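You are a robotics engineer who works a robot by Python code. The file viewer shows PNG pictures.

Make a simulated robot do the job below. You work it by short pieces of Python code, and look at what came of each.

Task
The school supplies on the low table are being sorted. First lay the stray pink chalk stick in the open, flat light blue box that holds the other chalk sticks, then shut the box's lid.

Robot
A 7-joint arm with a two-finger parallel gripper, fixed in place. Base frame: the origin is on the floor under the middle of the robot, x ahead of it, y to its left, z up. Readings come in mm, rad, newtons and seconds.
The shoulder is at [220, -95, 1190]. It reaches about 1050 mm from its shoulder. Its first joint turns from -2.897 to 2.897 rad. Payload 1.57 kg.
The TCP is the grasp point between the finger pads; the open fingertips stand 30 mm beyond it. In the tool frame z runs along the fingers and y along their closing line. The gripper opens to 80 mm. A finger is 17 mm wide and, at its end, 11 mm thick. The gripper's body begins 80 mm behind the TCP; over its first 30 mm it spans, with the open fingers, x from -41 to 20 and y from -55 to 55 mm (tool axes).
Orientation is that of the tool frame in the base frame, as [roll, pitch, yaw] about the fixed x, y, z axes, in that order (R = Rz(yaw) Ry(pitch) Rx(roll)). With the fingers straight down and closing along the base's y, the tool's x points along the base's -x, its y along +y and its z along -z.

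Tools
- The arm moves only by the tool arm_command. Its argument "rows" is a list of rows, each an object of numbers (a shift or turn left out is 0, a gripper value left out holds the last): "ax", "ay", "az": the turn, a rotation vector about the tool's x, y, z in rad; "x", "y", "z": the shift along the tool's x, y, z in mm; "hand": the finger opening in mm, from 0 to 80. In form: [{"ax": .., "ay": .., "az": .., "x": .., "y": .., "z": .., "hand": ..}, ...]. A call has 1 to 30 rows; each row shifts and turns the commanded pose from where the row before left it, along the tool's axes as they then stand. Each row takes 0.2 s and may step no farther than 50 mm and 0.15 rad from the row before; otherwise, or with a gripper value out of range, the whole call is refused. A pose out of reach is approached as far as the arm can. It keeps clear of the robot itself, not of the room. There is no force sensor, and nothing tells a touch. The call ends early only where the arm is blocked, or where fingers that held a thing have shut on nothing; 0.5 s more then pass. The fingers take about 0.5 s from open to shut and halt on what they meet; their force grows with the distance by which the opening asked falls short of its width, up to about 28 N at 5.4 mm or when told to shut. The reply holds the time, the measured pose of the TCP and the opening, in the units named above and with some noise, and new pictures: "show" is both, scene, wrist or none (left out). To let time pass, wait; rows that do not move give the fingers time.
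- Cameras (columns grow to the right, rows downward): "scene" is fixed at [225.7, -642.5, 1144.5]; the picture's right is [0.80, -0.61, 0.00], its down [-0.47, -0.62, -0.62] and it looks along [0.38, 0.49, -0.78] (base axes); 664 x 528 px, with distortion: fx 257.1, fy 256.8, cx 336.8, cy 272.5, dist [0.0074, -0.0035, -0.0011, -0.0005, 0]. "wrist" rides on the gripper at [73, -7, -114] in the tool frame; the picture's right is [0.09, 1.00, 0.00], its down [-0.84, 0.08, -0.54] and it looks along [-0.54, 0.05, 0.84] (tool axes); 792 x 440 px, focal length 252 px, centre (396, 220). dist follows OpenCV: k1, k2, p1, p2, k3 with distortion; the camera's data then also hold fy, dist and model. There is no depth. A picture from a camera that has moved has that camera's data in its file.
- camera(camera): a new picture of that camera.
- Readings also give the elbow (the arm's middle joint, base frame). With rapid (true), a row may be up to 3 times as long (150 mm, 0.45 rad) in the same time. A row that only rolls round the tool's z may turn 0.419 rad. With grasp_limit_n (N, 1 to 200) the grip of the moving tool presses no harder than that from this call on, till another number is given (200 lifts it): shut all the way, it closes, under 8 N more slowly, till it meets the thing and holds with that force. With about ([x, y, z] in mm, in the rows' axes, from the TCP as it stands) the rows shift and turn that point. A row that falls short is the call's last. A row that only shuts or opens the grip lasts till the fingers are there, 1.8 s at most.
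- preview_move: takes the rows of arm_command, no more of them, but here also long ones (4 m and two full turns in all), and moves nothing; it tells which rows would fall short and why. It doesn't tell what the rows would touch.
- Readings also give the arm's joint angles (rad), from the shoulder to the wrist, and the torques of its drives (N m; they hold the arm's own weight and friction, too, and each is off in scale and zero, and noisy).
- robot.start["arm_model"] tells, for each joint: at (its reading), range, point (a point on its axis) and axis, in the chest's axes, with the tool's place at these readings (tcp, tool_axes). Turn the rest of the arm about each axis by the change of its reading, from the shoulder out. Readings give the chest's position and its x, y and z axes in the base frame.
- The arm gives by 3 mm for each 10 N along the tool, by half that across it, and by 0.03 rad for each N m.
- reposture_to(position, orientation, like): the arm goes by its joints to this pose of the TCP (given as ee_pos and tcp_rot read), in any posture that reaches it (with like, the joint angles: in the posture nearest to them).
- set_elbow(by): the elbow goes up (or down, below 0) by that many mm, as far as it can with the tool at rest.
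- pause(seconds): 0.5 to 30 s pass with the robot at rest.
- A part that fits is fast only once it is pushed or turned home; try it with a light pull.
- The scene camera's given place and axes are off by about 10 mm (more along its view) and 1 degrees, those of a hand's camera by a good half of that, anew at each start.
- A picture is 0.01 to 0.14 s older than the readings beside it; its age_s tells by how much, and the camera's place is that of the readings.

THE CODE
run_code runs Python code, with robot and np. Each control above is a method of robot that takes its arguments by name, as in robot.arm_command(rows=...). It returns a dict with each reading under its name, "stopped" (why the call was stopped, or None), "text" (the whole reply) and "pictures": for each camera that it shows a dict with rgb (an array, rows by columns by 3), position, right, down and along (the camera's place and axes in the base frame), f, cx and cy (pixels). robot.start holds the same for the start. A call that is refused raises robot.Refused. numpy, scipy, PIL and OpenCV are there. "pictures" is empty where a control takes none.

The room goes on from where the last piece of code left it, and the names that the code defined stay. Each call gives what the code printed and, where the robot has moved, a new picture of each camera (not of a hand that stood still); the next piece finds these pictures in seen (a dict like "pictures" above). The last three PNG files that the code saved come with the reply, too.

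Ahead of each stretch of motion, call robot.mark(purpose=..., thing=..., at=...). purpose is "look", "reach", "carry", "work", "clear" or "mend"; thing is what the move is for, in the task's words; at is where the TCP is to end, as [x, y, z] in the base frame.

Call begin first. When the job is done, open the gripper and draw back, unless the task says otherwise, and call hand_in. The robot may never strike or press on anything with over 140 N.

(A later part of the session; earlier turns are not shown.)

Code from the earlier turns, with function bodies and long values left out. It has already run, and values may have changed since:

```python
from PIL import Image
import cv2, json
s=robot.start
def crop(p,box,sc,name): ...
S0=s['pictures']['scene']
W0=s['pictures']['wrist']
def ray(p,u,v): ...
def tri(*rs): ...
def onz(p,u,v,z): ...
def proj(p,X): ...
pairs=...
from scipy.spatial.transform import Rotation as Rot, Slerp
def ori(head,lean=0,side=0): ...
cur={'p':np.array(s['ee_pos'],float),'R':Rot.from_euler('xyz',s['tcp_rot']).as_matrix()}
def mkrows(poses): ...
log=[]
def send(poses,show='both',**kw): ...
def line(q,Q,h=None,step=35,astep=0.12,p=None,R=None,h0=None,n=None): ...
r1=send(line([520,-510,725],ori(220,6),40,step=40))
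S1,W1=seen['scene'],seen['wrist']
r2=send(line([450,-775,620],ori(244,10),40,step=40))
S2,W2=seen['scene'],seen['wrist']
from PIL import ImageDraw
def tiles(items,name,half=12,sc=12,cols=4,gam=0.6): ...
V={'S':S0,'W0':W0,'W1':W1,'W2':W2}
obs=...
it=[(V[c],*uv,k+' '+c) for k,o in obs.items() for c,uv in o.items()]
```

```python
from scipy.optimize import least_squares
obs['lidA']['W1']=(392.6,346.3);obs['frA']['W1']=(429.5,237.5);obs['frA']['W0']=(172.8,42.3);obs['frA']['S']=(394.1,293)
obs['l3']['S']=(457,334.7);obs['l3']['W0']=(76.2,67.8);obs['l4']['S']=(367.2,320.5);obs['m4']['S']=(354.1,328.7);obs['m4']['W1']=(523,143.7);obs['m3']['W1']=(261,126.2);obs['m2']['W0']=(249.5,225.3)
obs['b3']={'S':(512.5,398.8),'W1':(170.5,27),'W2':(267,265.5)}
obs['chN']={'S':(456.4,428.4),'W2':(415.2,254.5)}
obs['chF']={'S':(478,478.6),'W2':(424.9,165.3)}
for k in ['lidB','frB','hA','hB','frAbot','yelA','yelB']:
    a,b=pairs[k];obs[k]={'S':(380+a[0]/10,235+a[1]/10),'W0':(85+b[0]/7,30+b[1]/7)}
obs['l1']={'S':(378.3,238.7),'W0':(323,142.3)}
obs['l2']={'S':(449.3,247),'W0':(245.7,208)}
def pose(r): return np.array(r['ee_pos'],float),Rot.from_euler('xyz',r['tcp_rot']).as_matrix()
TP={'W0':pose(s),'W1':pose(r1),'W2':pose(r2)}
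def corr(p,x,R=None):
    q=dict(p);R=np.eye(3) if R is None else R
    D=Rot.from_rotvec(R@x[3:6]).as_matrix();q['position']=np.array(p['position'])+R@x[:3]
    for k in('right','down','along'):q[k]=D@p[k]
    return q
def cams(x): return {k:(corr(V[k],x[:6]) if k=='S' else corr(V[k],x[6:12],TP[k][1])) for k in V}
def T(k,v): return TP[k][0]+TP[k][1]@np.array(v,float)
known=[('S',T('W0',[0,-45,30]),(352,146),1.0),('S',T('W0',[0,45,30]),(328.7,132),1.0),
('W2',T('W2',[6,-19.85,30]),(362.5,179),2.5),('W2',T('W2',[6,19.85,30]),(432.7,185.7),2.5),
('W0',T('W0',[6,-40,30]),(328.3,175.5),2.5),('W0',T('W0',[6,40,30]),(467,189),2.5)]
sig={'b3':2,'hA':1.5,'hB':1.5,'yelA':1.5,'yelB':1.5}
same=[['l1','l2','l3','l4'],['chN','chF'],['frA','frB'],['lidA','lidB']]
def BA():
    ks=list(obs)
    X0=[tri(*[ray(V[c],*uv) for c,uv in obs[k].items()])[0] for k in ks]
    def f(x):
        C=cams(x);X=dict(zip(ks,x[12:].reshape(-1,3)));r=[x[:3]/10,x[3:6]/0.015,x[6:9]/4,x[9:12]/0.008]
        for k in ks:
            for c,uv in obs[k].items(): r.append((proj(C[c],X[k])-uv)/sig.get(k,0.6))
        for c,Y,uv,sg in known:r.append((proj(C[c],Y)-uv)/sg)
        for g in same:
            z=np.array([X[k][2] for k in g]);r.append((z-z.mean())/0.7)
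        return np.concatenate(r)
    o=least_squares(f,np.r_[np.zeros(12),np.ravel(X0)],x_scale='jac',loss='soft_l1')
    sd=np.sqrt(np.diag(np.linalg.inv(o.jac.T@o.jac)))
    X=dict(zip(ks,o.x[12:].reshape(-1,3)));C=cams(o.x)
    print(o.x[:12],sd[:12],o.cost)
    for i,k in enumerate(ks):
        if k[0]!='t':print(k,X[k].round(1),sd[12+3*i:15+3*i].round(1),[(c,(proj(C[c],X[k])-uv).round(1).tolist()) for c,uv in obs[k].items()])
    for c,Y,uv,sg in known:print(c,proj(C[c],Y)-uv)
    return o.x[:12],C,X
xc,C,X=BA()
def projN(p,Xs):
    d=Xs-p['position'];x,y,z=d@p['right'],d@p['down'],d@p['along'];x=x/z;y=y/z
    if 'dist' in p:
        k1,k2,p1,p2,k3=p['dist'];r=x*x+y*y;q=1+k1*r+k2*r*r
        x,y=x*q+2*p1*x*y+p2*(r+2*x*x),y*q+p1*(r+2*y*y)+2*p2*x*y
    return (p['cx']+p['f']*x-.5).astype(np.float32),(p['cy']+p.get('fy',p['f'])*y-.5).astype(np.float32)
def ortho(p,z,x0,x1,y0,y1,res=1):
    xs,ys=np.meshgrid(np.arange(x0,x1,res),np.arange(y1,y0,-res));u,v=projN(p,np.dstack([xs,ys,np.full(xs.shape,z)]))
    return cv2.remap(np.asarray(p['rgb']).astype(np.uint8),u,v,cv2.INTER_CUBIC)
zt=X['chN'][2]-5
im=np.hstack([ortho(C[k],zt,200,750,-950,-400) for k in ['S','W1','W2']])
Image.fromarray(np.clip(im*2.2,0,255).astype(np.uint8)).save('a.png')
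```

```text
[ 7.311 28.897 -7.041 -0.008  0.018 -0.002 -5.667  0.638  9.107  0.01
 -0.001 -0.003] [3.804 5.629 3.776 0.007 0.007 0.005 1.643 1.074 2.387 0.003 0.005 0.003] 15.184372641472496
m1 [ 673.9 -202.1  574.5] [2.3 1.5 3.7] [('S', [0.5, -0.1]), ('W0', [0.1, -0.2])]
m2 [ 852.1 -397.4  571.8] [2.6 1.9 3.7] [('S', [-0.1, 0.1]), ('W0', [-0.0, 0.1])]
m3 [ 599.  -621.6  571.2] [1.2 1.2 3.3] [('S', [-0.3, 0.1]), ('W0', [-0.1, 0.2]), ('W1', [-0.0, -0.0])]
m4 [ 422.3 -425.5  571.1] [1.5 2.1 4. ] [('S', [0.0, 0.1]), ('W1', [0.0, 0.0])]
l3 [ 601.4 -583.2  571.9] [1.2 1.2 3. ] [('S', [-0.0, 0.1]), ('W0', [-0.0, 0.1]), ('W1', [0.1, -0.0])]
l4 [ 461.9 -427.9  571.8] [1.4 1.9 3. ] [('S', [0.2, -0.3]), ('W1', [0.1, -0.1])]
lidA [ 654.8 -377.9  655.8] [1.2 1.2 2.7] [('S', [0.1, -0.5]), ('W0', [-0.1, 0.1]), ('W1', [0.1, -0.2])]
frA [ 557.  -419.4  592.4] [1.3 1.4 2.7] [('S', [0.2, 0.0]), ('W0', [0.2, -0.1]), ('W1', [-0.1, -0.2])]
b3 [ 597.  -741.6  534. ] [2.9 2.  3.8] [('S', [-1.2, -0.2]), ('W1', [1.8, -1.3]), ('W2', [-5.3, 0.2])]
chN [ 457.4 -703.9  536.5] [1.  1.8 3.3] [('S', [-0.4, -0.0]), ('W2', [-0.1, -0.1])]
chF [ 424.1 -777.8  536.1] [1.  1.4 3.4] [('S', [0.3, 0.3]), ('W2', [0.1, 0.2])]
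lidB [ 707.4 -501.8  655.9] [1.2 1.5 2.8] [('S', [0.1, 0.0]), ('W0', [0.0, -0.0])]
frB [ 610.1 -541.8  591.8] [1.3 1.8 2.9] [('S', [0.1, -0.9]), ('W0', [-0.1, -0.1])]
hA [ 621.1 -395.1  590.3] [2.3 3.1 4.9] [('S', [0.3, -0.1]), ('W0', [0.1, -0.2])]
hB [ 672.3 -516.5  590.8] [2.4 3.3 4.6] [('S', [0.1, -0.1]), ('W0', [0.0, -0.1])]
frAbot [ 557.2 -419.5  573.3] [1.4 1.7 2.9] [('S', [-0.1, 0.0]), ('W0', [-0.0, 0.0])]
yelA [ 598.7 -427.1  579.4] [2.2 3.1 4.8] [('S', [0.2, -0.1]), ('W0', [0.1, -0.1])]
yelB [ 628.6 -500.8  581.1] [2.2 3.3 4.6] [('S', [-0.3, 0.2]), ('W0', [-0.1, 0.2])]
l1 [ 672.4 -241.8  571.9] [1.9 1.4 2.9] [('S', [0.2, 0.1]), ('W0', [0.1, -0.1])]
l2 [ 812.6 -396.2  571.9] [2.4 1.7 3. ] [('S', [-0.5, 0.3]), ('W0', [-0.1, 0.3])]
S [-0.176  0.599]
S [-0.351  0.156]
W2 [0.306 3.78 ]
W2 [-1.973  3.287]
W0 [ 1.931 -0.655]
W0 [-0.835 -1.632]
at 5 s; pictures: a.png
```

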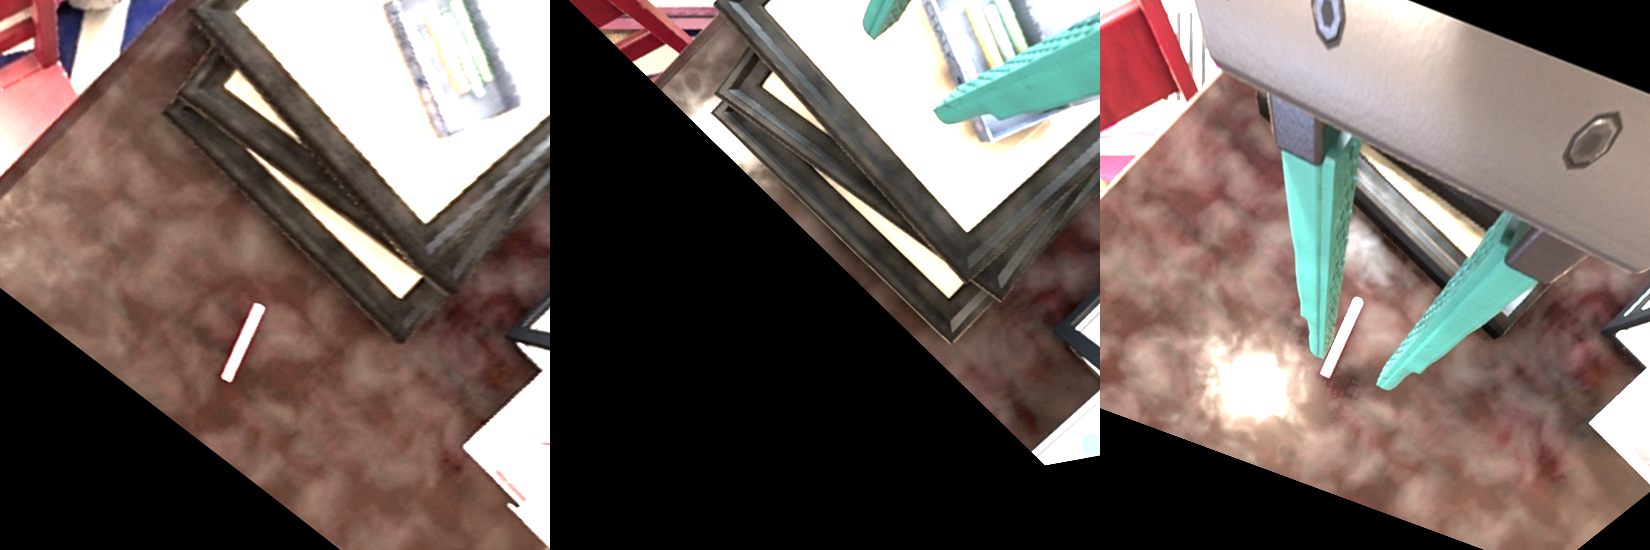

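```python
def hp(a):
    g=np.log(a.astype(np.float32)[...,1]+15);return cv2.GaussianBlur(g,(0,0),1.5)-cv2.GaussianBlur(g,(0,0),10)
def match(ca,cb,x,y,z,h=25,m=10):
    A=hp(ortho(C[ca],z,x-h-m,x+h+m,y-h-m,y+h+m))[m:-m,m:-m];B=hp(ortho(C[cb],z,x-h-m,x+h+m,y-h-m,y+h+m))
    r=cv2.matchTemplate(B,A,cv2.TM_CCOEFF_NORMED);_,v,_,(j,i)=cv2.minMaxLoc(r)
    if not(0<i<2*m and 0<j<2*m):return 0,None
    dj=(r[i,j-1]-r[i,j+1])/(2*(r[i,j-1]-2*v+r[i,j+1]));di=(r[i-1,j]-r[i+1,j])/(2*(r[i-1,j]-2*v+r[i+1,j]))
    return v,np.array([j+dj-m,-(i+di-m),0])
tk=[]
for n,(x,y,cs) in enumerate([(540,-820,['W2']),(600,-800,['W2']),(500,-870,['W2']),(580,-880,['W2']),(340,-620,['W2']),(290,-600,['W2']),(320,-660,['W2']),(330,-550,['W2']),(660,-760,['W2','W1']),(690,-700,['W1']),(630,-790,['W2','W1']),(450,-835,['W2'])]):
    o={'S':proj(C['S'],[x,y,zt])}
    for c in cs:
        v,d=match('S',c,x,y,zt);print(x,y,c,round(v,2),d)
        if v>.7:o[c]=proj(C[c],np.array([x,y,zt])+d)
    if len(o)>1:obs[f't{n}']=o;tk.append(f't{n}')
obs.pop('b3')
obs['bm']={'S':(492.8,380.8),'W1':(215.5,65)}
same.append(tk)
xc,C,X=BA();print([X[k].round(1) for k in tk])
tiles([(V[c],*uv,c) for c,uv in obs['bm'].items()]+[(W0,328.3,175.5,'a'),(W0,467,189,'b'),(W2,362.5,179,'a'),(W2,432.7,185.7,'b')],'b.png')
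def boxframe():
    ea=(X['frB']-X['frA'])+(X['lidB']-X['lidA']);ea[2]=0;ea/=np.linalg.norm(ea);eb=np.cross([0,0,1],ea);return X['frA']*[1,1,0],ea,eb
O,ea,eb=boxframe();print(O,ea,eb,np.degrees(np.arctan2(ea[1],ea[0])))
def B(a,b,z):return O+a*ea+b*eb+np.array([0,0,z])
def toB(Y):return np.array([(Y-O)@ea,(Y-O)@eb,Y[2]])
for k in ['frA','frB','hA','hB','lidA','lidB']:print(k,toB(X[k]))
def borth(p,z,sc=6):
    a,b=np.meshgrid(np.arange(-10,150,1/sc),np.arange(80,-10,-1/sc));u,v=projN(p,O+a[...,None]*ea+b[...,None]*eb+[0,0,z])
    im=cv2.remap(np.asarray(p['rgb']).astype(np.uint8),u,v,cv2.INTER_CUBIC)
    for i in range(0,im.shape[0],10*sc):
        for j in range(0,im.shape[1],10*sc):cv2.circle(im,(j,i),2,(255,0,0),-1)
    return im
zc=X['l3'][2]+7
Image.fromarray(np.vstack([borth(C[k],zc) for k in ['S','W0','W1']])).save('a.png')
```

```text
540 -820 W2 0.91 [-0.535  3.047  0.   ]
600 -800 W2 0.97 [-1.106  3.355  0.   ]
500 -870 W2 0.87 [0.269 3.463 0.   ]
580 -880 W2 0.98 [-0.873  4.471  0.   ]
340 -620 W2 0.98 [-0.557  0.011  0.   ]
290 -600 W2 0.94 [-0.96  -0.705  0.   ]
320 -660 W2 0.98 [ 0.028 -0.444  0.   ]
330 -550 W2 0.97 [-0.936  0.227  0.   ]
660 -760 W2 0.91 [-3.267  3.72   0.   ]
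660 -760 W1 0.89 [-0.568  5.791  0.   ]
690 -700 W1 0.86 [-0.873  5.19   0.   ]
630 -790 W2 0.96 [-1.936  3.858  0.   ]
630 -790 W1 0 None
450 -835 W2 0.77 [0.997 2.387 0.   ]
[  8.272  19.047 -11.543   0.006   0.017   0.005  -5.746   1.795  10.641
   0.015  -0.      0.001] [3.138 3.572 2.978 0.004 0.006 0.003 1.461 0.94  2.254 0.003 0.004 0.003] 20.65521579643887
m1 [ 672.2 -202.4  577.1] [2.  1.4 3.7] [('S', [0.7, -0.2]), ('W0', [0.1, -0.2])]
m2 [ 848.1 -396.9  574.5] [2.1 1.6 3.4] [('S', [-0.0, 0.0]), ('W0', [-0.0, 0.0])]
m3 [ 597.2 -621.4  572.7] [1.  1.1 2.9] [('S', [0.0, -0.1]), ('W0', [-0.1, 0.5]), ('W1', [0.2, -0.2])]
m4 [ 422.6 -425.4  568.8] [1.4 1.9 3.8] [('S', [-0.0, -0.1]), ('W1', [-0.0, -0.0])]
l3 [ 599.8 -583.3  573.1] [1.  1.1 2.7] [('S', [0.3, -0.0]), ('W0', [-0.2, 0.4]), ('W1', [0.4, -0.2])]
l4 [ 462.3 -429.4  573. ] [1.4 1.6 2.7] [('S', [0.7, -0.7]), ('W1', [0.2, -0.2])]
lidA [ 654.1 -379.   654.9] [1.1 1.1 2.4] [('S', [0.2, -0.3]), ('W0', [-0.2, 0.3]), ('W1', [0.3, -0.1])]
frA [ 556.2 -420.4  592. ] [1.2 1.2 2.4] [('S', [0.3, 0.1]), ('W0', [0.1, 0.4]), ('W1', [0.4, -0.4])]
chN [ 457.7 -703.3  533.4] [1.  1.5 2.9] [('S', [-0.6, 0.1]), ('W2', [-0.2, -0.1])]
chF [ 424.  -777.5  533.1] [0.9 1.3 3. ] [('S', [0.2, 1.1]), ('W2', [-0.0, 0.4])]
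lidB [ 705.8 -502.8  655.3] [1.2 1.5 2.5] [('S', [0.3, 0.1]), ('W0', [0.2, -0.2])]
frB [ 608.3 -542.7  591.6] [1.2 1.7 2.6] [('S', [0.3, -0.6]), ('W0', [-0.0, -0.2])]
hA [ 619.8 -395.3  590.6] [2.2 3.  4.7] [('S', [0.3, -0.1]), ('W0', [0.1, -0.2])]
hB [ 670.3 -516.6  591.5] [2.3 3.2 4.3] [('S', [0.3, -0.2]), ('W0', [0.1, -0.2])]
frAbot [ 556.  -419.9  573.3] [1.3 1.6 2.7] [('S', [-0.2, 0.1]), ('W0', [-0.0, 0.1])]
yelA [ 597.3 -427.4  579.6] [2.1 3.  4.5] [('S', [0.2, -0.1]), ('W0', [0.1, -0.1])]
yelB [ 626.8 -501.1  581.7] [2.1 3.2 4.3] [('S', [-0.3, 0.2]), ('W0', [-0.1, 0.2])]
l1 [ 671.  -241.9  573.3] [1.7 1.3 2.7] [('S', [0.5, 0.2]), ('W0', [0.2, -0.1])]
l2 [ 809.9 -396.2  573.2] [1.8 1.5 2.7] [('S', [-0.2, 0.4]), ('W0', [-0.0, 0.2])]
bm [ 594.8 -695.   537.9] [1.6 1.7 3.9] [('S', [0.2, -0.1]), ('W1', [0.1, -0.0])]
S [-0.514  0.652]
S [-0.314  0.767]
W2 [-0.648  4.905]
W2 [-2.26   4.331]
W0 [0.736 0.472]
W0 [-0.701 -0.676]
[array([ 539.6, -817.5,  529.6]), array([ 599.4, -797.3,  529.6]), array([ 500.1, -867.1,  529.6]), array([ 579.4, -876.5,  529.6]), array([ 340.2, -620.5,  529.7]), array([ 290.2, -601.2,  529.6]), array([ 320.6, -660.6,  529.6]), array([ 330.1, -550.8,  529.7]), array([ 659.1, -756.7,  529.1]), array([ 689.6, -696.9,  529.4]), array([ 628.8, -786.9,  529.7]), array([ 450.7, -832.9,  529.6])]
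[ 556.208 -420.375    0.   ] [ 0.389 -0.921  0.   ] [ 0.921  0.389 -0.   ] -67.12955433326103
frA [  0.      0.    592.043]
frB [132.913   0.48  591.62 ]
hA [  1.632  68.304 590.566]
hB [133.021  67.7   591.501]
lidA [ -0.07  106.256 654.912]
lidB [134.125 105.777 655.33 ]
at 5 s; pictures: b.png, a.png
```

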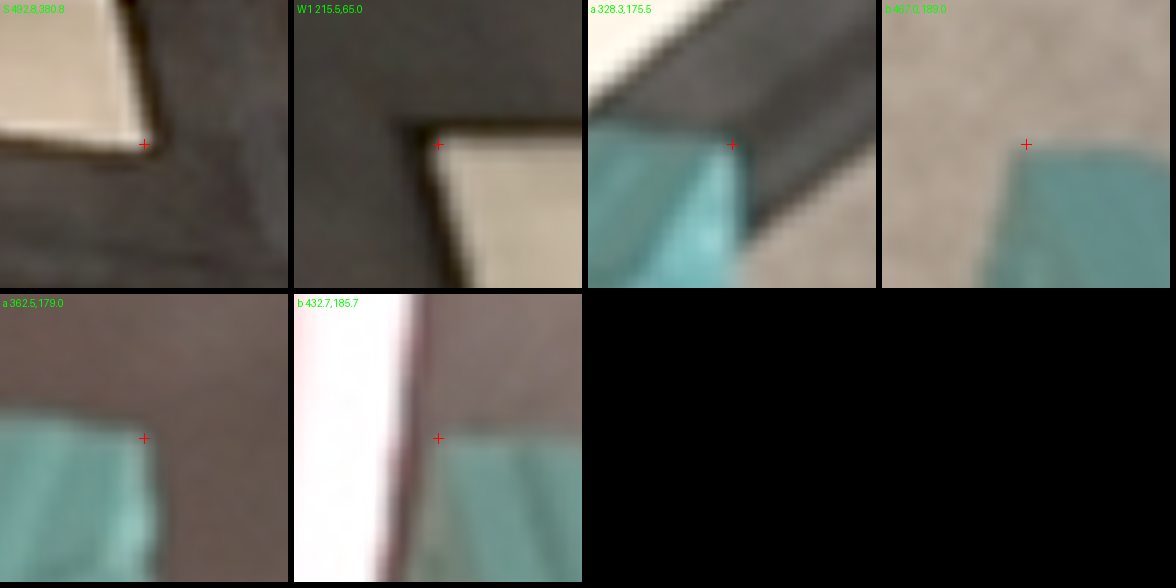

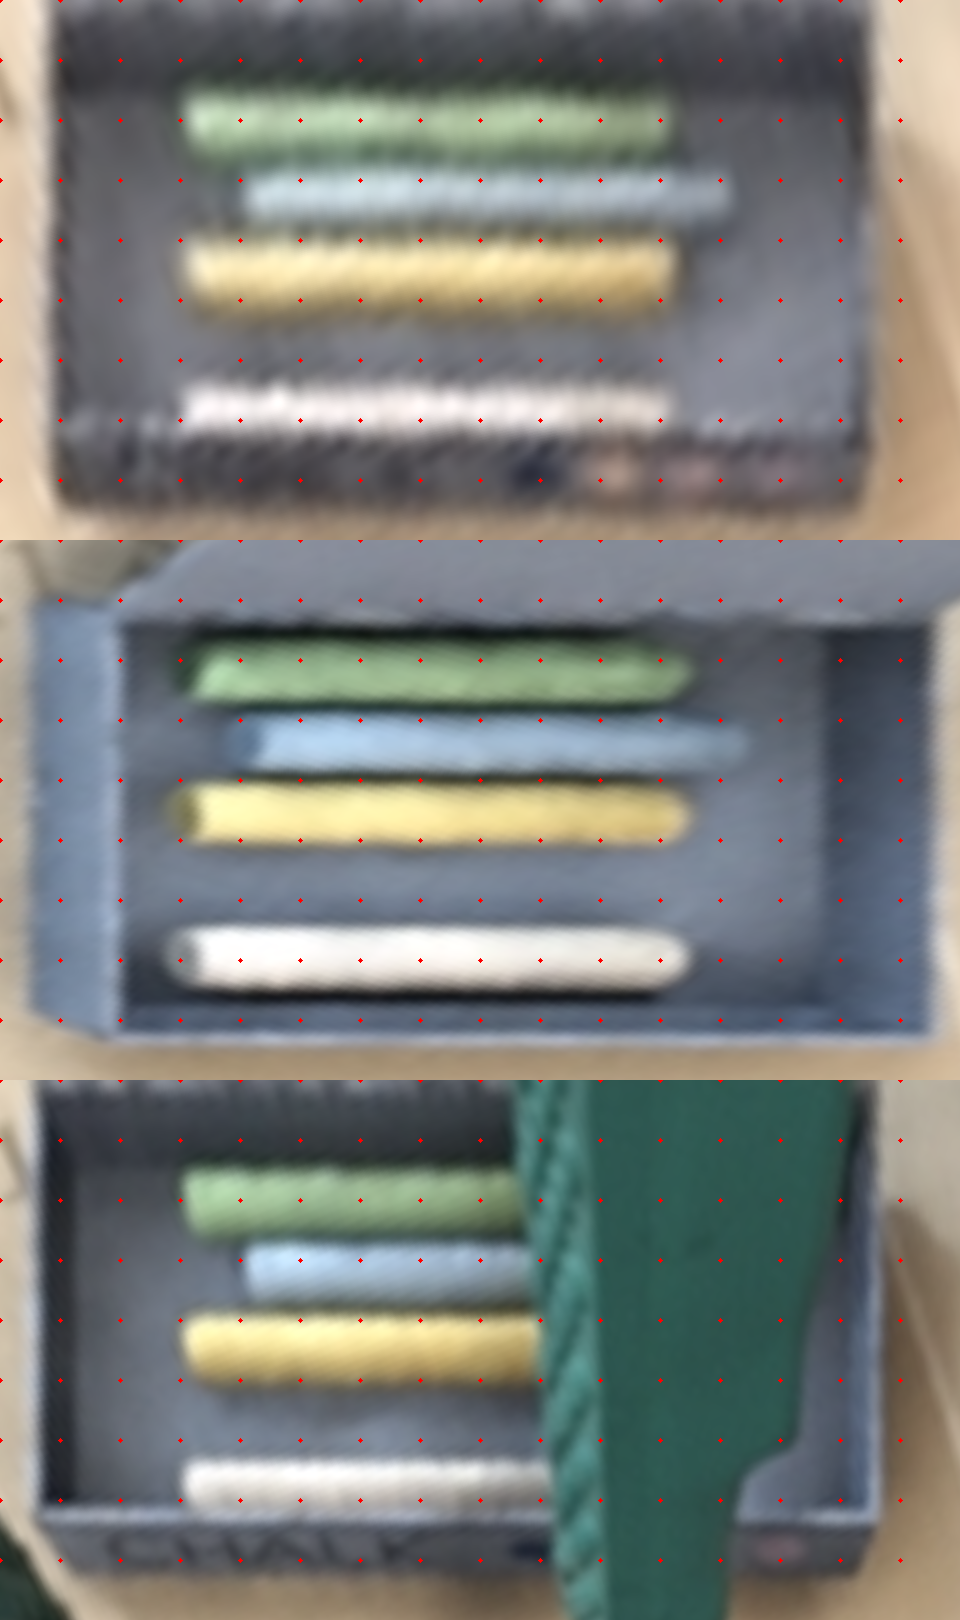

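```python
dch=X['chF']-X['chN'];dch[2]=0;dch/=np.linalg.norm(dch);hd=np.degrees(np.arctan2(dch[1],dch[0]))%360
LEAN=7
Rg=ori(hd,LEAN);g=X['chF']-10*dch;g[2]=531.5
tcp=g-30*Rg[:,2];print(hd,tcp)
pv=robot.preview_move(rows=mkrows(line(tcp-[0,0,6],Rg)));print(pv['text'])
if 'every row' in pv['text']:
    robot.mark(purpose='reach',thing='pink chalk stick',at=tcp.tolist())
    r3=send(line(tcp+[0,0,18],Rg,30,step=18))
```

```text
245.52364153641696 [ 429.609 -765.062  561.276]
every row is in reach
time: 6.6
ee_pos: [430.9, -767.1, 578.9]
tcp_rot: [-3.14, -0.128, -2.002]
finger_gap: 30.3
joint angles: [1.379, 1.784, 0.38, 0.717, -0.958, 0.766, -2.204]
joint torques: [1.81, -33.11, 2.92, -7.16, -0.26, -0.35, -0.01]
elbow: [314.0, -502.6, 1061.1]
joints allow a turn about the tool's z of: [5.934, -0.873]
chest position: [214.6, 9.1, 1191.5]
chest axes: [[1.0, 0.0, 0.0052], [0.0, 1.0, -0.0078], [-0.0052, 0.0078, 1.0]]
err [ 1.291 -2.038 -0.376] [-0.006  0.001 -0.004] None
at 7 s; pictures: scene, wrist
```

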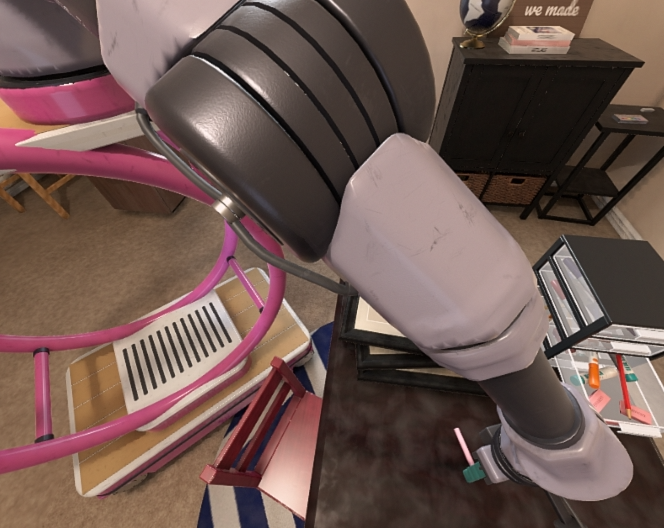

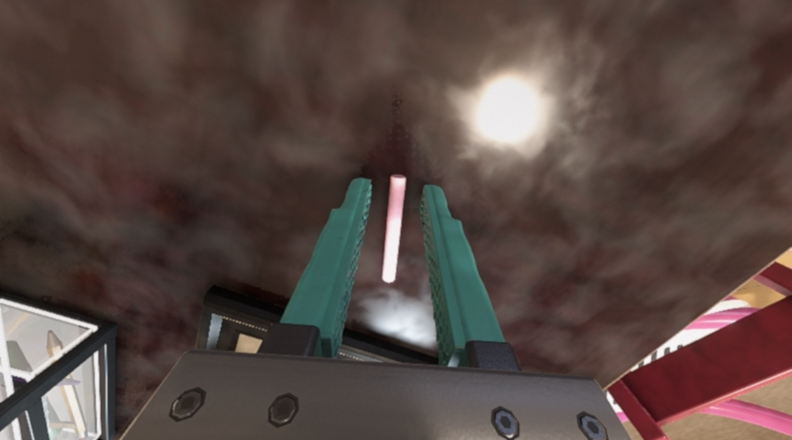

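```python
S3,W3=seen['scene'],seen['wrist'];V['W3']=W3;TP['W3']=pose(r3);C=cams(xc)
print(W3['position'],r3['pictures']['wrist']['position'],W2['position'],r2['pictures']['wrist']['position'],W2['along'],r2['pictures']['wrist']['along'])
print(proj(C['W3'],X['chN']),proj(C['W3'],X['chF']),proj(C['W3'],X['bm']))
zt=529.6
for k in tk:
    x,y,_=X[k]
    v,d=match('S','W3',x,y,zt);print(k,round(v,2),d)
    if v>.85:obs[k]['W3']=proj(C['W3'],onz(C['S'],*obs[k]['S'],zt)+d)
crop(W3,(325,160,470,295),8,'a.png')
crop(S3,(440,410,520,500),10,'b.png')
tiles([(W3,*proj(C['W3'],X[k]),k) for k in ['chN','chF','bm']],'c.png',gam=1)
```

```text
[ 412.5 -822.7  700.8] [ 412.5 -822.7  700.8] [ 432.6 -825.5  747. ] [ 432.6 -825.5  747. ] [ 0.122  0.369 -0.921] [ 0.122  0.369 -0.921]
[391.187 277.279] [401.595 173.484] [241.975 331.033]
t0 0.93 [1.187 0.251 0.   ]
t1 0.95 [ 0.547 -0.292  0.   ]
t2 0.58 [2.24  3.368 0.   ]
t3 0.97 [0.886 0.152 0.   ]
t4 0.97 [1.337 1.602 0.   ]
t5 0.93 [1.153 1.405 0.   ]
t6 0.97 [1.753 0.811 0.   ]
t7 0.84 [1.284 1.551 0.   ]
t8 0.89 [0.671 0.121 0.   ]
t9 0.8 [0.894 0.191 0.   ]
t10 0.93 [ 0.934 -0.425  0.   ]
t11 0.69 [2.197 0.238 0.   ]
at 7 s; pictures: a.png, b.png, c.png
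```

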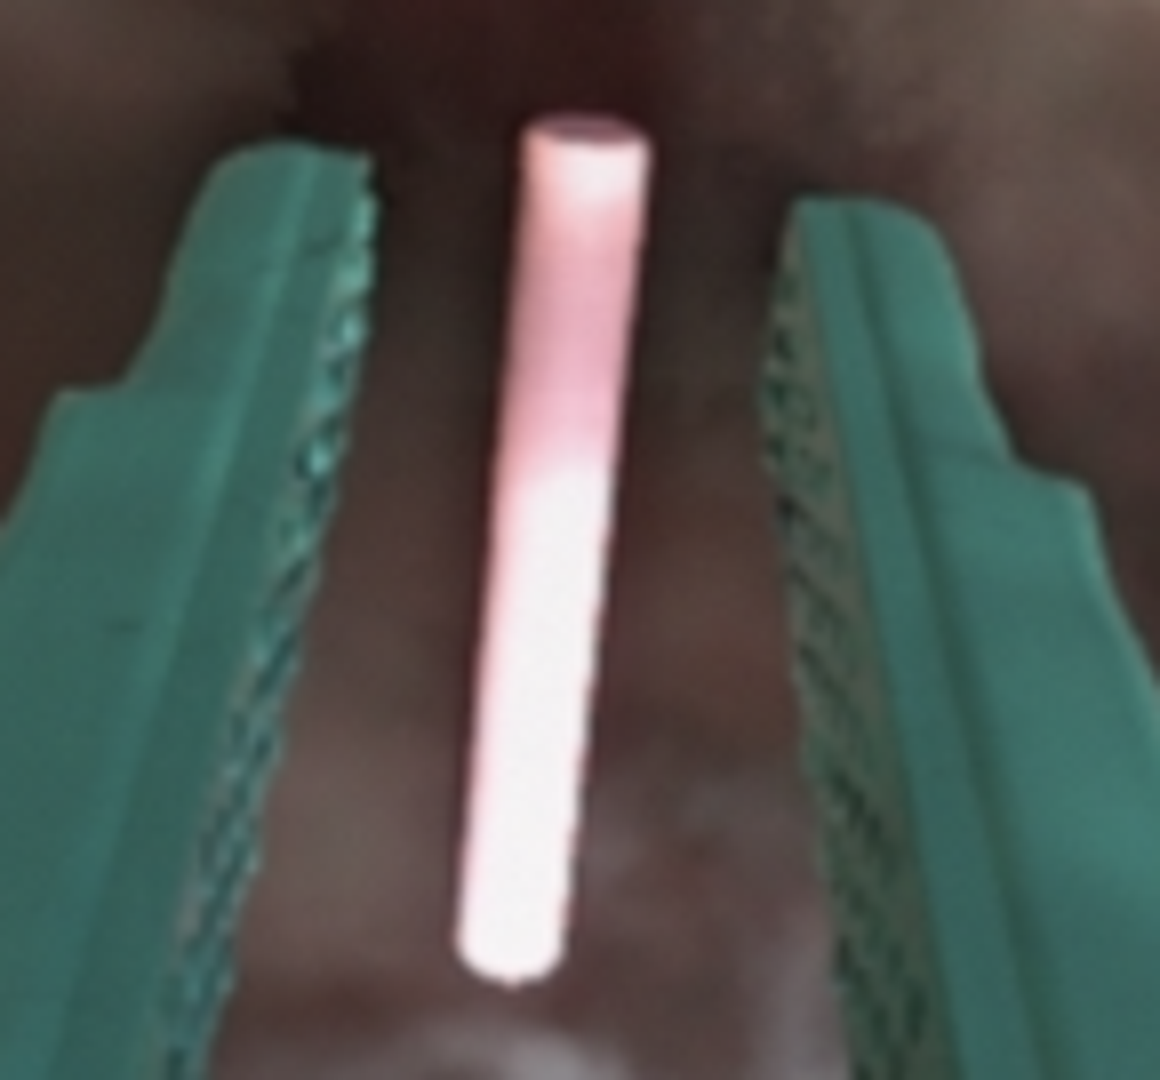

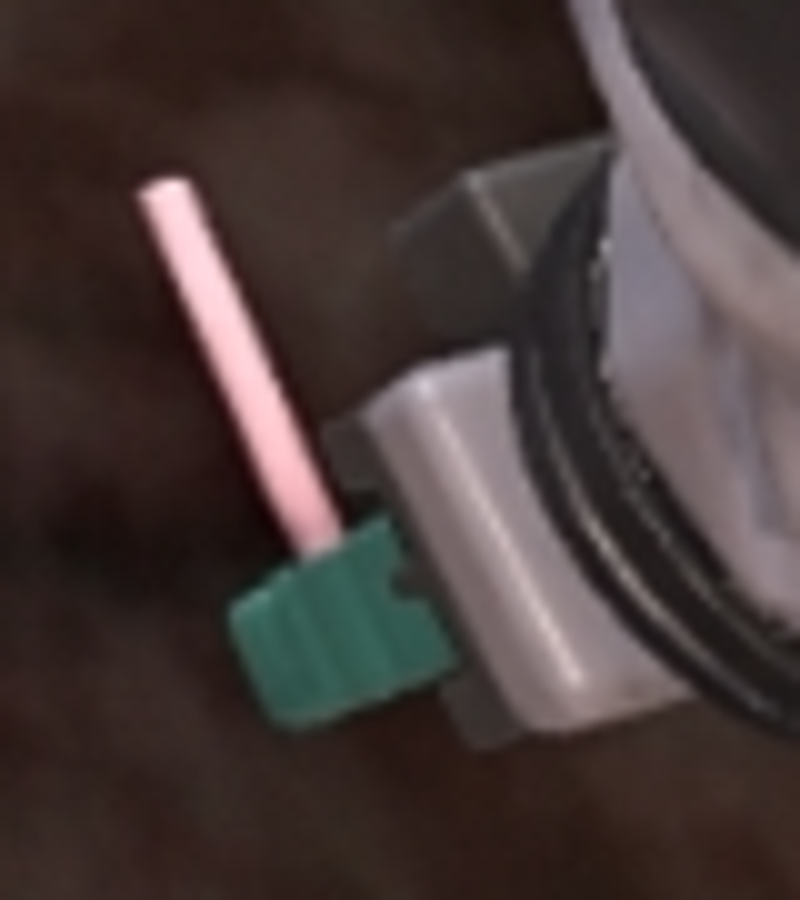

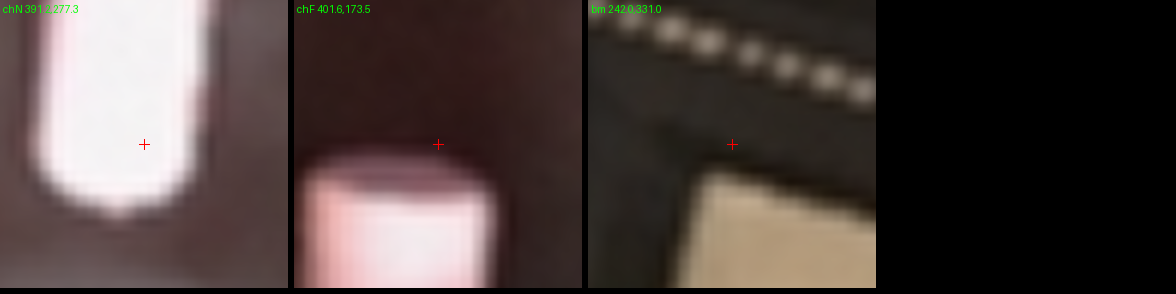

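```python
obs['chF']['W3']=(398.5,176.3);obs['chN']['W3']=(388.8,278.3);obs['bm']={'S':(493.5,381.4),'W1':(215,64.2),'W3':(239.8,333)}
known=[('S',T('W0',[0,-45,30]),(352,146),1.0),('S',T('W0',[0,45,30]),(328.7,132),1.0),('S',T('W3',[0,24.5,29]),(465.5,476.8),1.5)]
fing=[('W0',-40,(328.8,175.5)),('W0',40,(466.3,189)),('W2',-19.85,(362.5,178.8)),('W2',19.85,(432.5,185.5)),('W3',-15.1,(371.3,179)),('W3',15.1,(424.3,184.7))]
def BA(verbose=True):
    ks=list(obs);ws=[k for k in V if k!='S'];n0=15+6*len(ws)
    X0=[tri(*[ray(V[c],*uv) for c,uv in obs[k].items()])[0] for k in ks]
    def cams2(x):
        C={'S':corr(V['S'],x[:6])}
        for i,k in enumerate(ws):C[k]=corr(V[k],x[6:12]+x[15+6*i:21+6*i],TP[k][1])
        return C
    def f(x):
        C=cams2(x);C0=cams(x);X=dict(zip(ks,x[n0:].reshape(-1,3)));r=[x[:3]/12,x[3:6]/0.015,x[6:9]/6,x[9:12]/0.01,x[12:15]/[1.5,1,0.7],(x[15:n0].reshape(-1,6)/[.5,.5,.5,.002,.002,.002]).ravel()]
        for k in ks:
            for c,uv in obs[k].items(): r.append((proj(C[c],X[k])-uv)/sig.get(k,0.6))
        for c,Y,uv,sg in known:r.append((proj(C[c],Y)-uv)/sg)
        for c,y,uv in fing:r.append((proj(C0[c],T(c,[7+x[12],y+np.sign(y)*x[14],30+x[13]]))-uv)/1.0)
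        for g in same:
            z=np.array([X[k][2] for k in g]);r.append((z-z.mean())/0.7)
        return np.concatenate(r)
    o=least_squares(f,np.r_[np.zeros(n0),np.ravel(X0)],x_scale='jac',loss='soft_l1')
    sd=np.sqrt(np.diag(np.linalg.inv(o.jac.T@o.jac)))
    X=dict(zip(ks,o.x[n0:].reshape(-1,3)));C=cams2(o.x)
    print(o.x[:15],sd[:15],o.cost);print(o.x[15:n0].reshape(-1,6))
    for i,k in enumerate(ks):
        if k[0]!='t' or k=='t0':print(k,X[k].round(1),sd[n0+3*i:n0+3+3*i].round(1),[(c,(proj(C[c],X[k])-uv).round(1).tolist()) for c,uv in obs[k].items()])
    for c,Y,uv,sg in known:print(c,proj(C[c],Y)-uv)
    return o.x[:12],C,X
for k in TP: print(k,TP[k][1].T@(V[k]['position']-TP[k][0]),TP[k][1].T@V[k]['along'],TP[k][1].T@V[k]['right'])
xc,C,X=BA()
for k in ['chF','chN']:print(TP['W3'][1].T@(X[k]-TP['W3'][0]))
```

```text
W0 [  72.188   -6.589 -115.576] [-0.539  0.049  0.841] [0.091 0.996 0.001]
W1 [  71.81    -6.969 -114.312] [-0.54   0.051  0.84 ] [ 0.092  0.996 -0.001]
W2 [  74.098   -5.933 -113.177] [-0.539  0.051  0.841] [ 0.092  0.996 -0.001]
W3 [  73.286   -6.704 -113.463] [-0.54  0.05  0.84] [0.092 0.996 0.   ]
[  8.523  18.236 -10.618   0.004   0.017   0.007  -4.387   1.938   7.963
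   0.017   0.003  -0.002   1.578   0.102   0.456] [3.187 3.567 2.826 0.004 0.006 0.003 1.655 0.569 2.086 0.003 0.004 0.003
 1.504 0.974 0.46 ] 24.40198897318546
[[-0.034  0.024  0.061 -0.    -0.    -0.001]
 [ 0.258  0.054 -0.005 -0.     0.001 -0.   ]
 [-0.454 -0.61   0.071  0.    -0.001  0.003]
 [ 0.27   0.344 -0.067  0.001  0.001 -0.001]]
m1 [ 670.8 -203.1  577.4] [2.1 1.3 3.5] [('S', [0.5, -0.1]), ('W0', [0.1, -0.2])]
m2 [ 847.8 -397.5  575.5] [2.4 1.7 3.3] [('S', [-0.0, 0.0]), ('W0', [-0.0, 0.0])]
m3 [ 596.3 -623.   575.3] [1.3 1.3 2.8] [('S', [-0.0, 0.2]), ('W0', [-0.1, 0.1]), ('W1', [0.1, 0.0])]
m4 [ 421.2 -428.8  573.9] [1.4 1.9 3.8] [('S', [-0.0, -0.1]), ('W1', [-0.0, -0.0])]
l3 [ 598.8 -585.   575.4] [1.2 1.2 2.5] [('S', [0.2, 0.3]), ('W0', [0.0, 0.1]), ('W1', [0.2, -0.0])]
l4 [ 460.4 -431.3  575.2] [1.4 1.5 2.6] [('S', [0.2, -0.4]), ('W1', [0.1, -0.1])]
lidA [ 652.7 -379.9  656.6] [1.3 1.1 2.2] [('S', [-0.1, -0.4]), ('W0', [-0.1, -0.1]), ('W1', [-0.1, 0.1])]
frA [ 554.7 -421.9  594.1] [1.3 1.1 2.3] [('S', [0.0, 0.2]), ('W0', [0.0, 0.2]), ('W1', [0.1, -0.1])]
chN [ 458.1 -705.1  536.9] [1.  1.4 2.5] [('S', [-0.3, 0.1]), ('W2', [-0.3, -0.1]), ('W3', [0.1, 0.1])]
chF [ 425.1 -778.3  536.7] [0.9 1.4 2.6] [('S', [0.3, 0.6]), ('W2', [-0.4, 1.3]), ('W3', [0.4, -0.2])]
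lidB [ 705.4 -504.1  657.2] [1.5 1.7 2.3] [('S', [0.5, 0.1]), ('W0', [0.3, -0.3])]
frB [ 607.6 -544.4  593.9] [1.4 1.7 2.4] [('S', [0.3, -0.5]), ('W0', [0.0, -0.2])]
hA [ 618.7 -396.8  592.2] [2.3 3.  4.7] [('S', [0.2, -0.1]), ('W0', [0.1, -0.1])]
hB [ 669.6 -517.9  593.7] [2.4 3.2 4.2] [('S', [0.3, -0.2]), ('W0', [0.1, -0.2])]
frAbot [ 554.7 -421.6  575.4] [1.4 1.6 2.7] [('S', [-0.3, 0.1]), ('W0', [-0.1, 0.1])]
yelA [ 596.2 -429.   581.5] [2.2 3.  4.5] [('S', [0.1, -0.0]), ('W0', [0.0, -0.0])]
yelB [ 626.  -502.5  584. ] [2.2 3.2 4.2] [('S', [-0.3, 0.2]), ('W0', [-0.1, 0.2])]
l1 [ 669.2 -242.7  575.3] [1.8 1.2 2.5] [('S', [0.1, -0.1]), ('W0', [0.0, -0.1])]
l2 [ 808.9 -396.6  575.2] [2.2 1.6 2.5] [('S', [-0.4, 0.2]), ('W0', [-0.1, 0.3])]
t0 [ 540.3 -818.5  532.4] [1.1 1.2 2.4] [('S', [-0.1, -0.1]), ('W2', [-0.0, 0.1]), ('W3', [0.0, -0.1])]
bm [ 593.1 -696.7  543.2] [1.2 1.1 2.4] [('S', [-0.2, -0.3]), ('W1', [-0.4, 0.1]), ('W3', [0.2, -0.1])]
S [-0.383  0.475]
S [-0.095  0.49 ]
S [ 0.887 -0.175]
[ 7.163  0.662 43.471]
[-72.499   1.209  33.041]
at 7 s; pictures: none, as the robot has not moved
```

```python
tg=cur['p']+[0,0,-16]+0.6*Rg[:,1]
robot.mark(purpose='reach',thing='pink chalk stick',at=tg.tolist())
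r4=send(line(tg,Rg,30,n=2)+[(tg,Rg,0)],grasp_limit_n=14)
crop(r4['pictures']['wrist'],(325,150,470,320),6,'a.png')
```

```text
time: 8.7
ee_pos: [429.6, -768.0, 564.9]
tcp_rot: [-3.14, -0.127, -2.004]
finger_gap: 8.6
joint angles: [1.37, 1.834, 0.391, 0.635, -0.949, 0.792, -2.246]
joint torques: [2.26, -29.05, 3.15, -5.54, 0.07, -0.24, -0.05]
elbow: [318.7, -492.7, 1042.2]
joints allow a turn about the tool's z of: [5.934, -0.873]
chest position: [214.5, 9.4, 1191.5]
chest axes: [[1.0, 0.0001, 0.0053], [0.0, 1.0, -0.0081], [-0.0053, 0.0081, 1.0]]
err [ 0.537 -3.187  1.624] [-0.005  0.001 -0.006] None
at 9 s; pictures: scene, wrist, a.png
```

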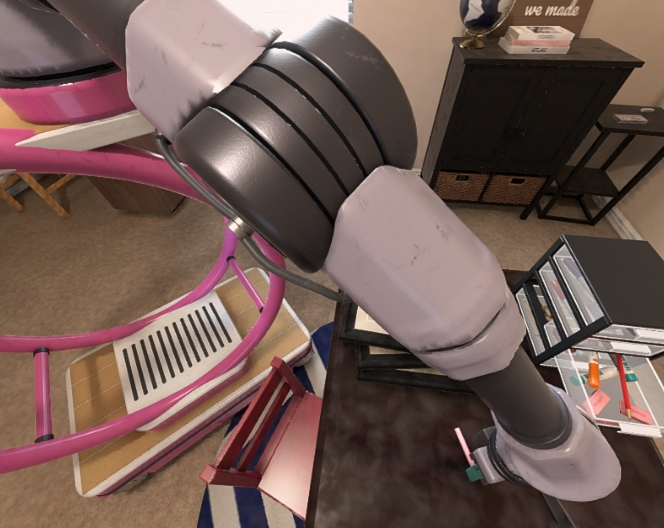

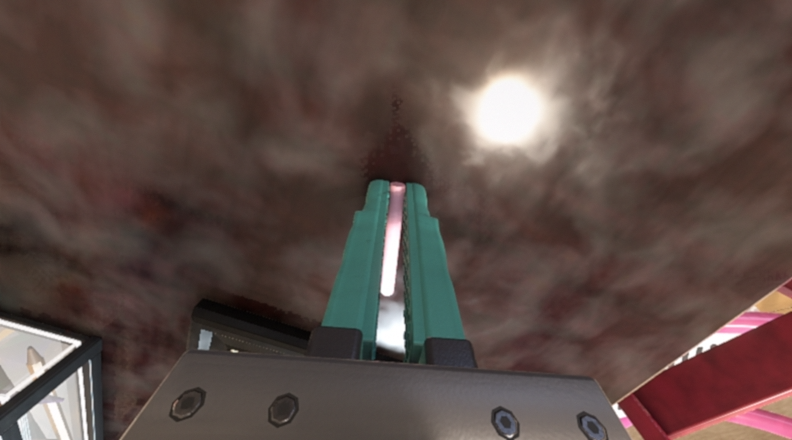

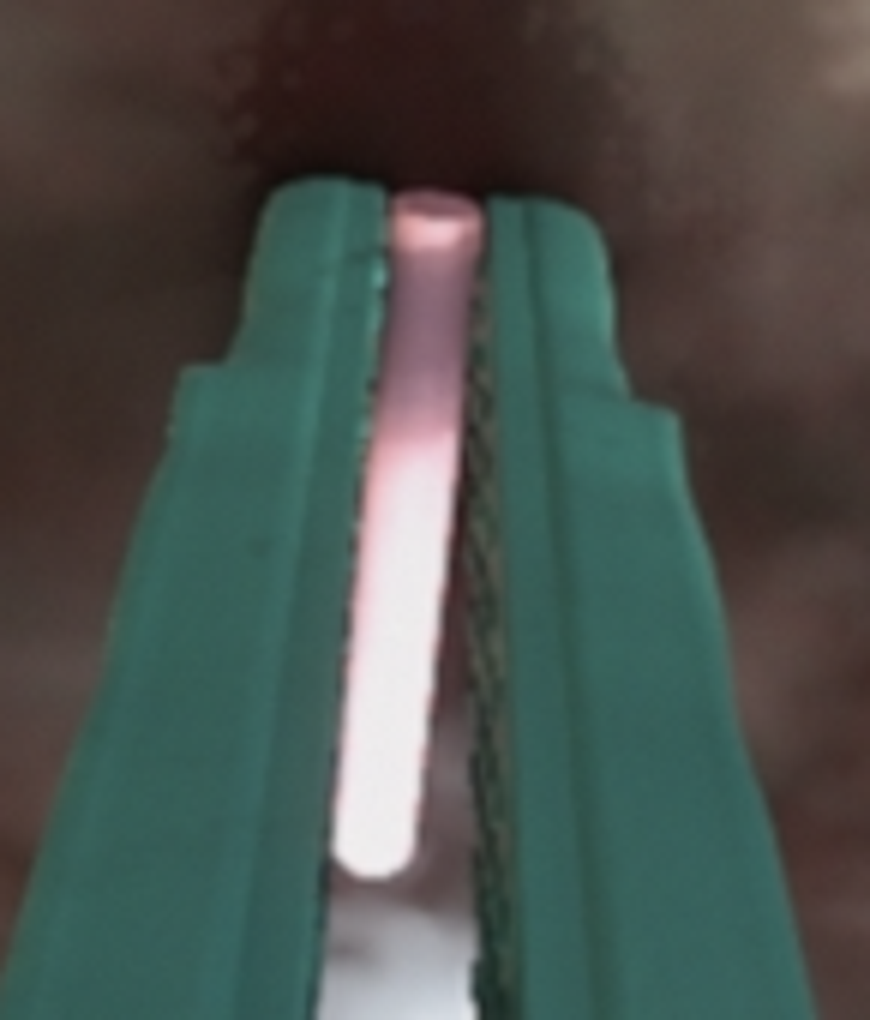

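```python
Rb=ori(np.degrees(np.arctan2(ea[1],ea[0])),LEAN)
O,ea,eb=boxframe();Rb=ori(np.degrees(np.arctan2(ea[1],ea[0])),LEAN)
robot.mark(purpose='carry',thing='pink chalk stick',at=(B(117,22.5,580)-30*Rb[:,2]).tolist())
p0=cur['p'].copy()
r5=send([(p0+[0,0,8],Rg,0),(p0+[1,1,25],Rg,0),(p0+[4,5,50],Rg,0)])
crop(r5['pictures']['wrist'],(325,150,470,320),6,'a.png')
```

```text
time: 9.8
ee_pos: [434.2, -761.4, 611.6]
tcp_rot: [-3.138, -0.128, -2.004]
finger_gap: 8.6
joint angles: [1.386, 1.674, 0.349, 0.878, -0.955, 0.721, -2.122]
joint torques: [2.22, -32.67, 3.84, -6.98, -0.06, -0.24, 0.0]
elbow: [313.3, -511.5, 1103.7]
joints allow a turn about the tool's z of: [6.109, -0.873]
chest position: [214.6, 9.1, 1191.5]
chest axes: [[1.0, 0.0, 0.0052], [0.0, 1.0, -0.0078], [-0.0052, 0.0078, 1.0]]
err [ 1.137 -1.587 -1.676] [-0.007 -0.001 -0.006] None
at 10 s; pictures: scene, wrist, a.png
```

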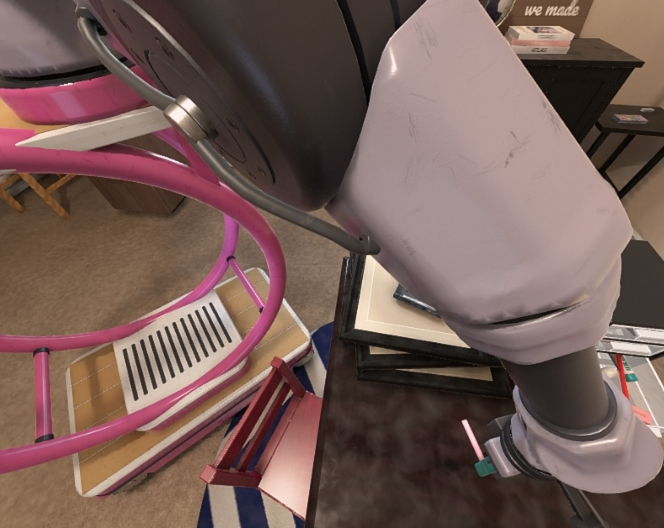

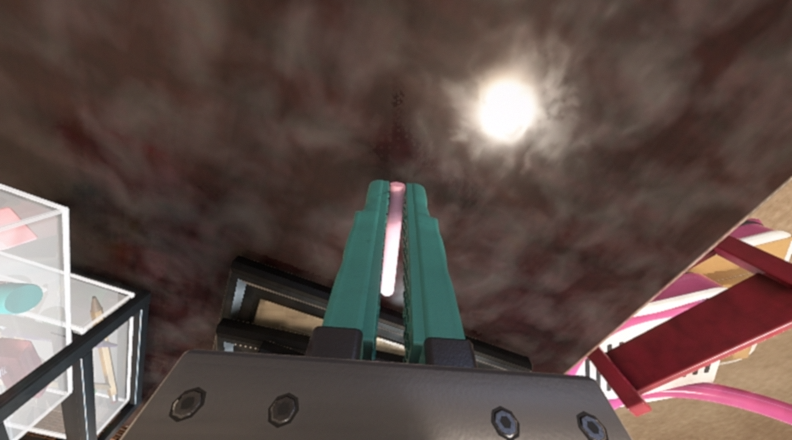

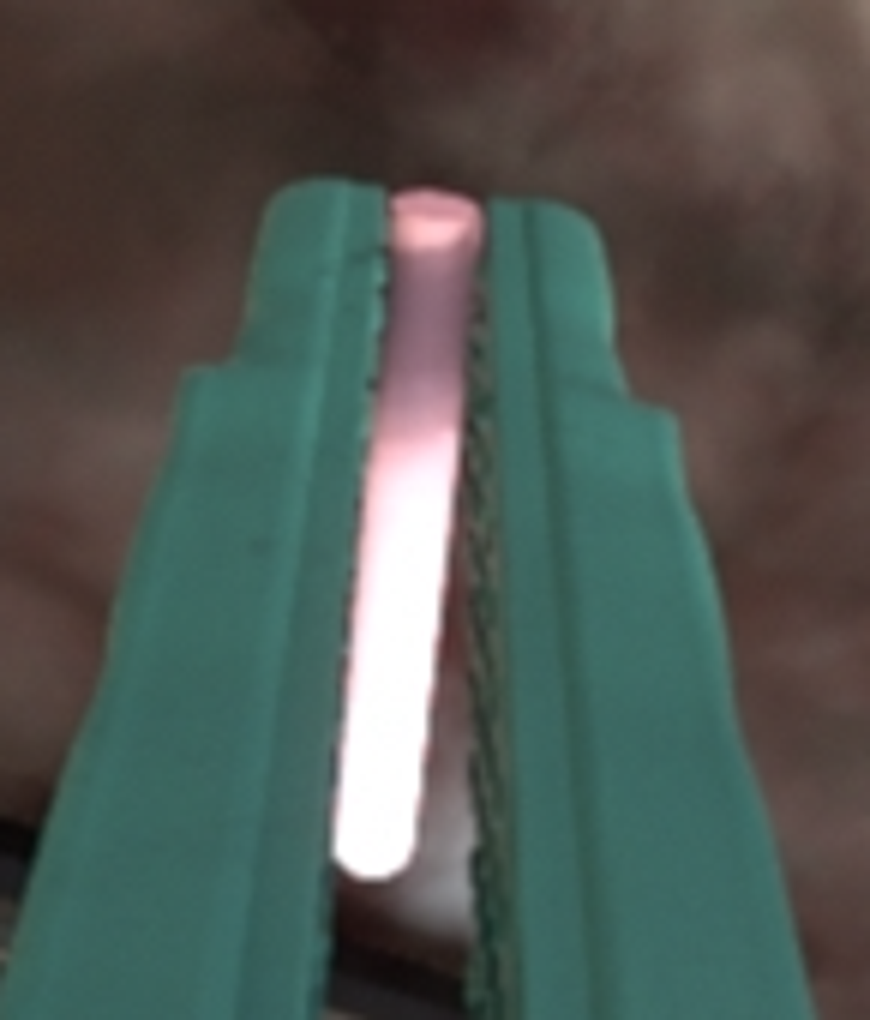

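```python
def bez(ctrl,Q,h,n,h0=None,R=None,ease=True,tr=(0,1)):
    R=cur['R'] if R is None else R;c=np.array(ctrl,float);a=Rot.from_matrix(R.T@Q).as_rotvec()
    def ev(t):
        d=c.copy()
        while len(d)>1:d=d[:-1]*(1-t)+d[1:]*t
        return d[0]
    ts=np.linspace(0,1,200);pts=np.array([ev(t) for t in ts]);L=np.r_[0,np.cumsum(np.linalg.norm(np.diff(pts,axis=0),axis=1))];out=[]
    for u in np.arange(1,n+1)/n:
        if ease:u=0.5*u+0.5*(3*u*u-2*u**3)
        w=np.clip((u-tr[0])/(tr[1]-tr[0]),0,1)
        out.append((ev(np.interp(u*L[-1],L,ts)),R@Rot.from_rotvec(a*w).as_matrix(),h if h0 is None else h0+(h-h0)*w))
    return out
q=B(117,22.5,612)-30*Rb[:,2];p0=cur['p']
path=bez([p0,p0+[12,15,70],q+[-40,-45,55],q],Rb,0,13,tr=(0,.92))
print(np.array([p for p,_,_ in path]).round())
pv=robot.preview_move(rows=mkrows(path));print(pv['text'])
if 'every row' in pv['text']:
    r6=send(path)
    crop(r6['pictures']['wrist'],(290,130,490,350),5,'a.png');crop(r6['pictures']['scene'],(380,235,480,335),10,'b.png')
```

```text
[[ 437. -754.  627.]
 [ 446. -742.  641.]
 [ 459. -725.  653.]
 [ 475. -704.  663.]
 [ 493. -681.  669.]
 [ 512. -656.  674.]
 [ 531. -630.  676.]
 [ 550. -605.  675.]
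 [ 568. -581.  672.]
 [ 585. -560.  667.]
 [ 600. -541.  660.]
 [ 612. -527.  651.]
 [ 620. -517.  642.]]
every row is in reach
time: 12.9
ee_pos: [620.1, -519.7, 640.1]
tcp_rot: [-3.138, -0.126, -1.168]
finger_gap: 8.6
joint angles: [0.974, 1.429, 0.234, 1.496, -1.276, 0.316, -1.84]
joint torques: [1.45, -30.13, 3.37, -4.39, -0.05, -0.22, 0.0]
elbow: [472.8, -450.5, 1212.8]
joints allow a turn about the tool's z of: [6.283, -1.222]
chest position: [214.8, 9.6, 1191.5]
chest axes: [[1.0, 0.0001, 0.005], [-0.0001, 1.0, -0.0082], [-0.005, 0.0082, 1.0]]
err [ 0.109 -2.465 -1.676] [-0.002 -0.005 -0.002] None
at 13 s; pictures: scene, wrist, a.png, b.png
```

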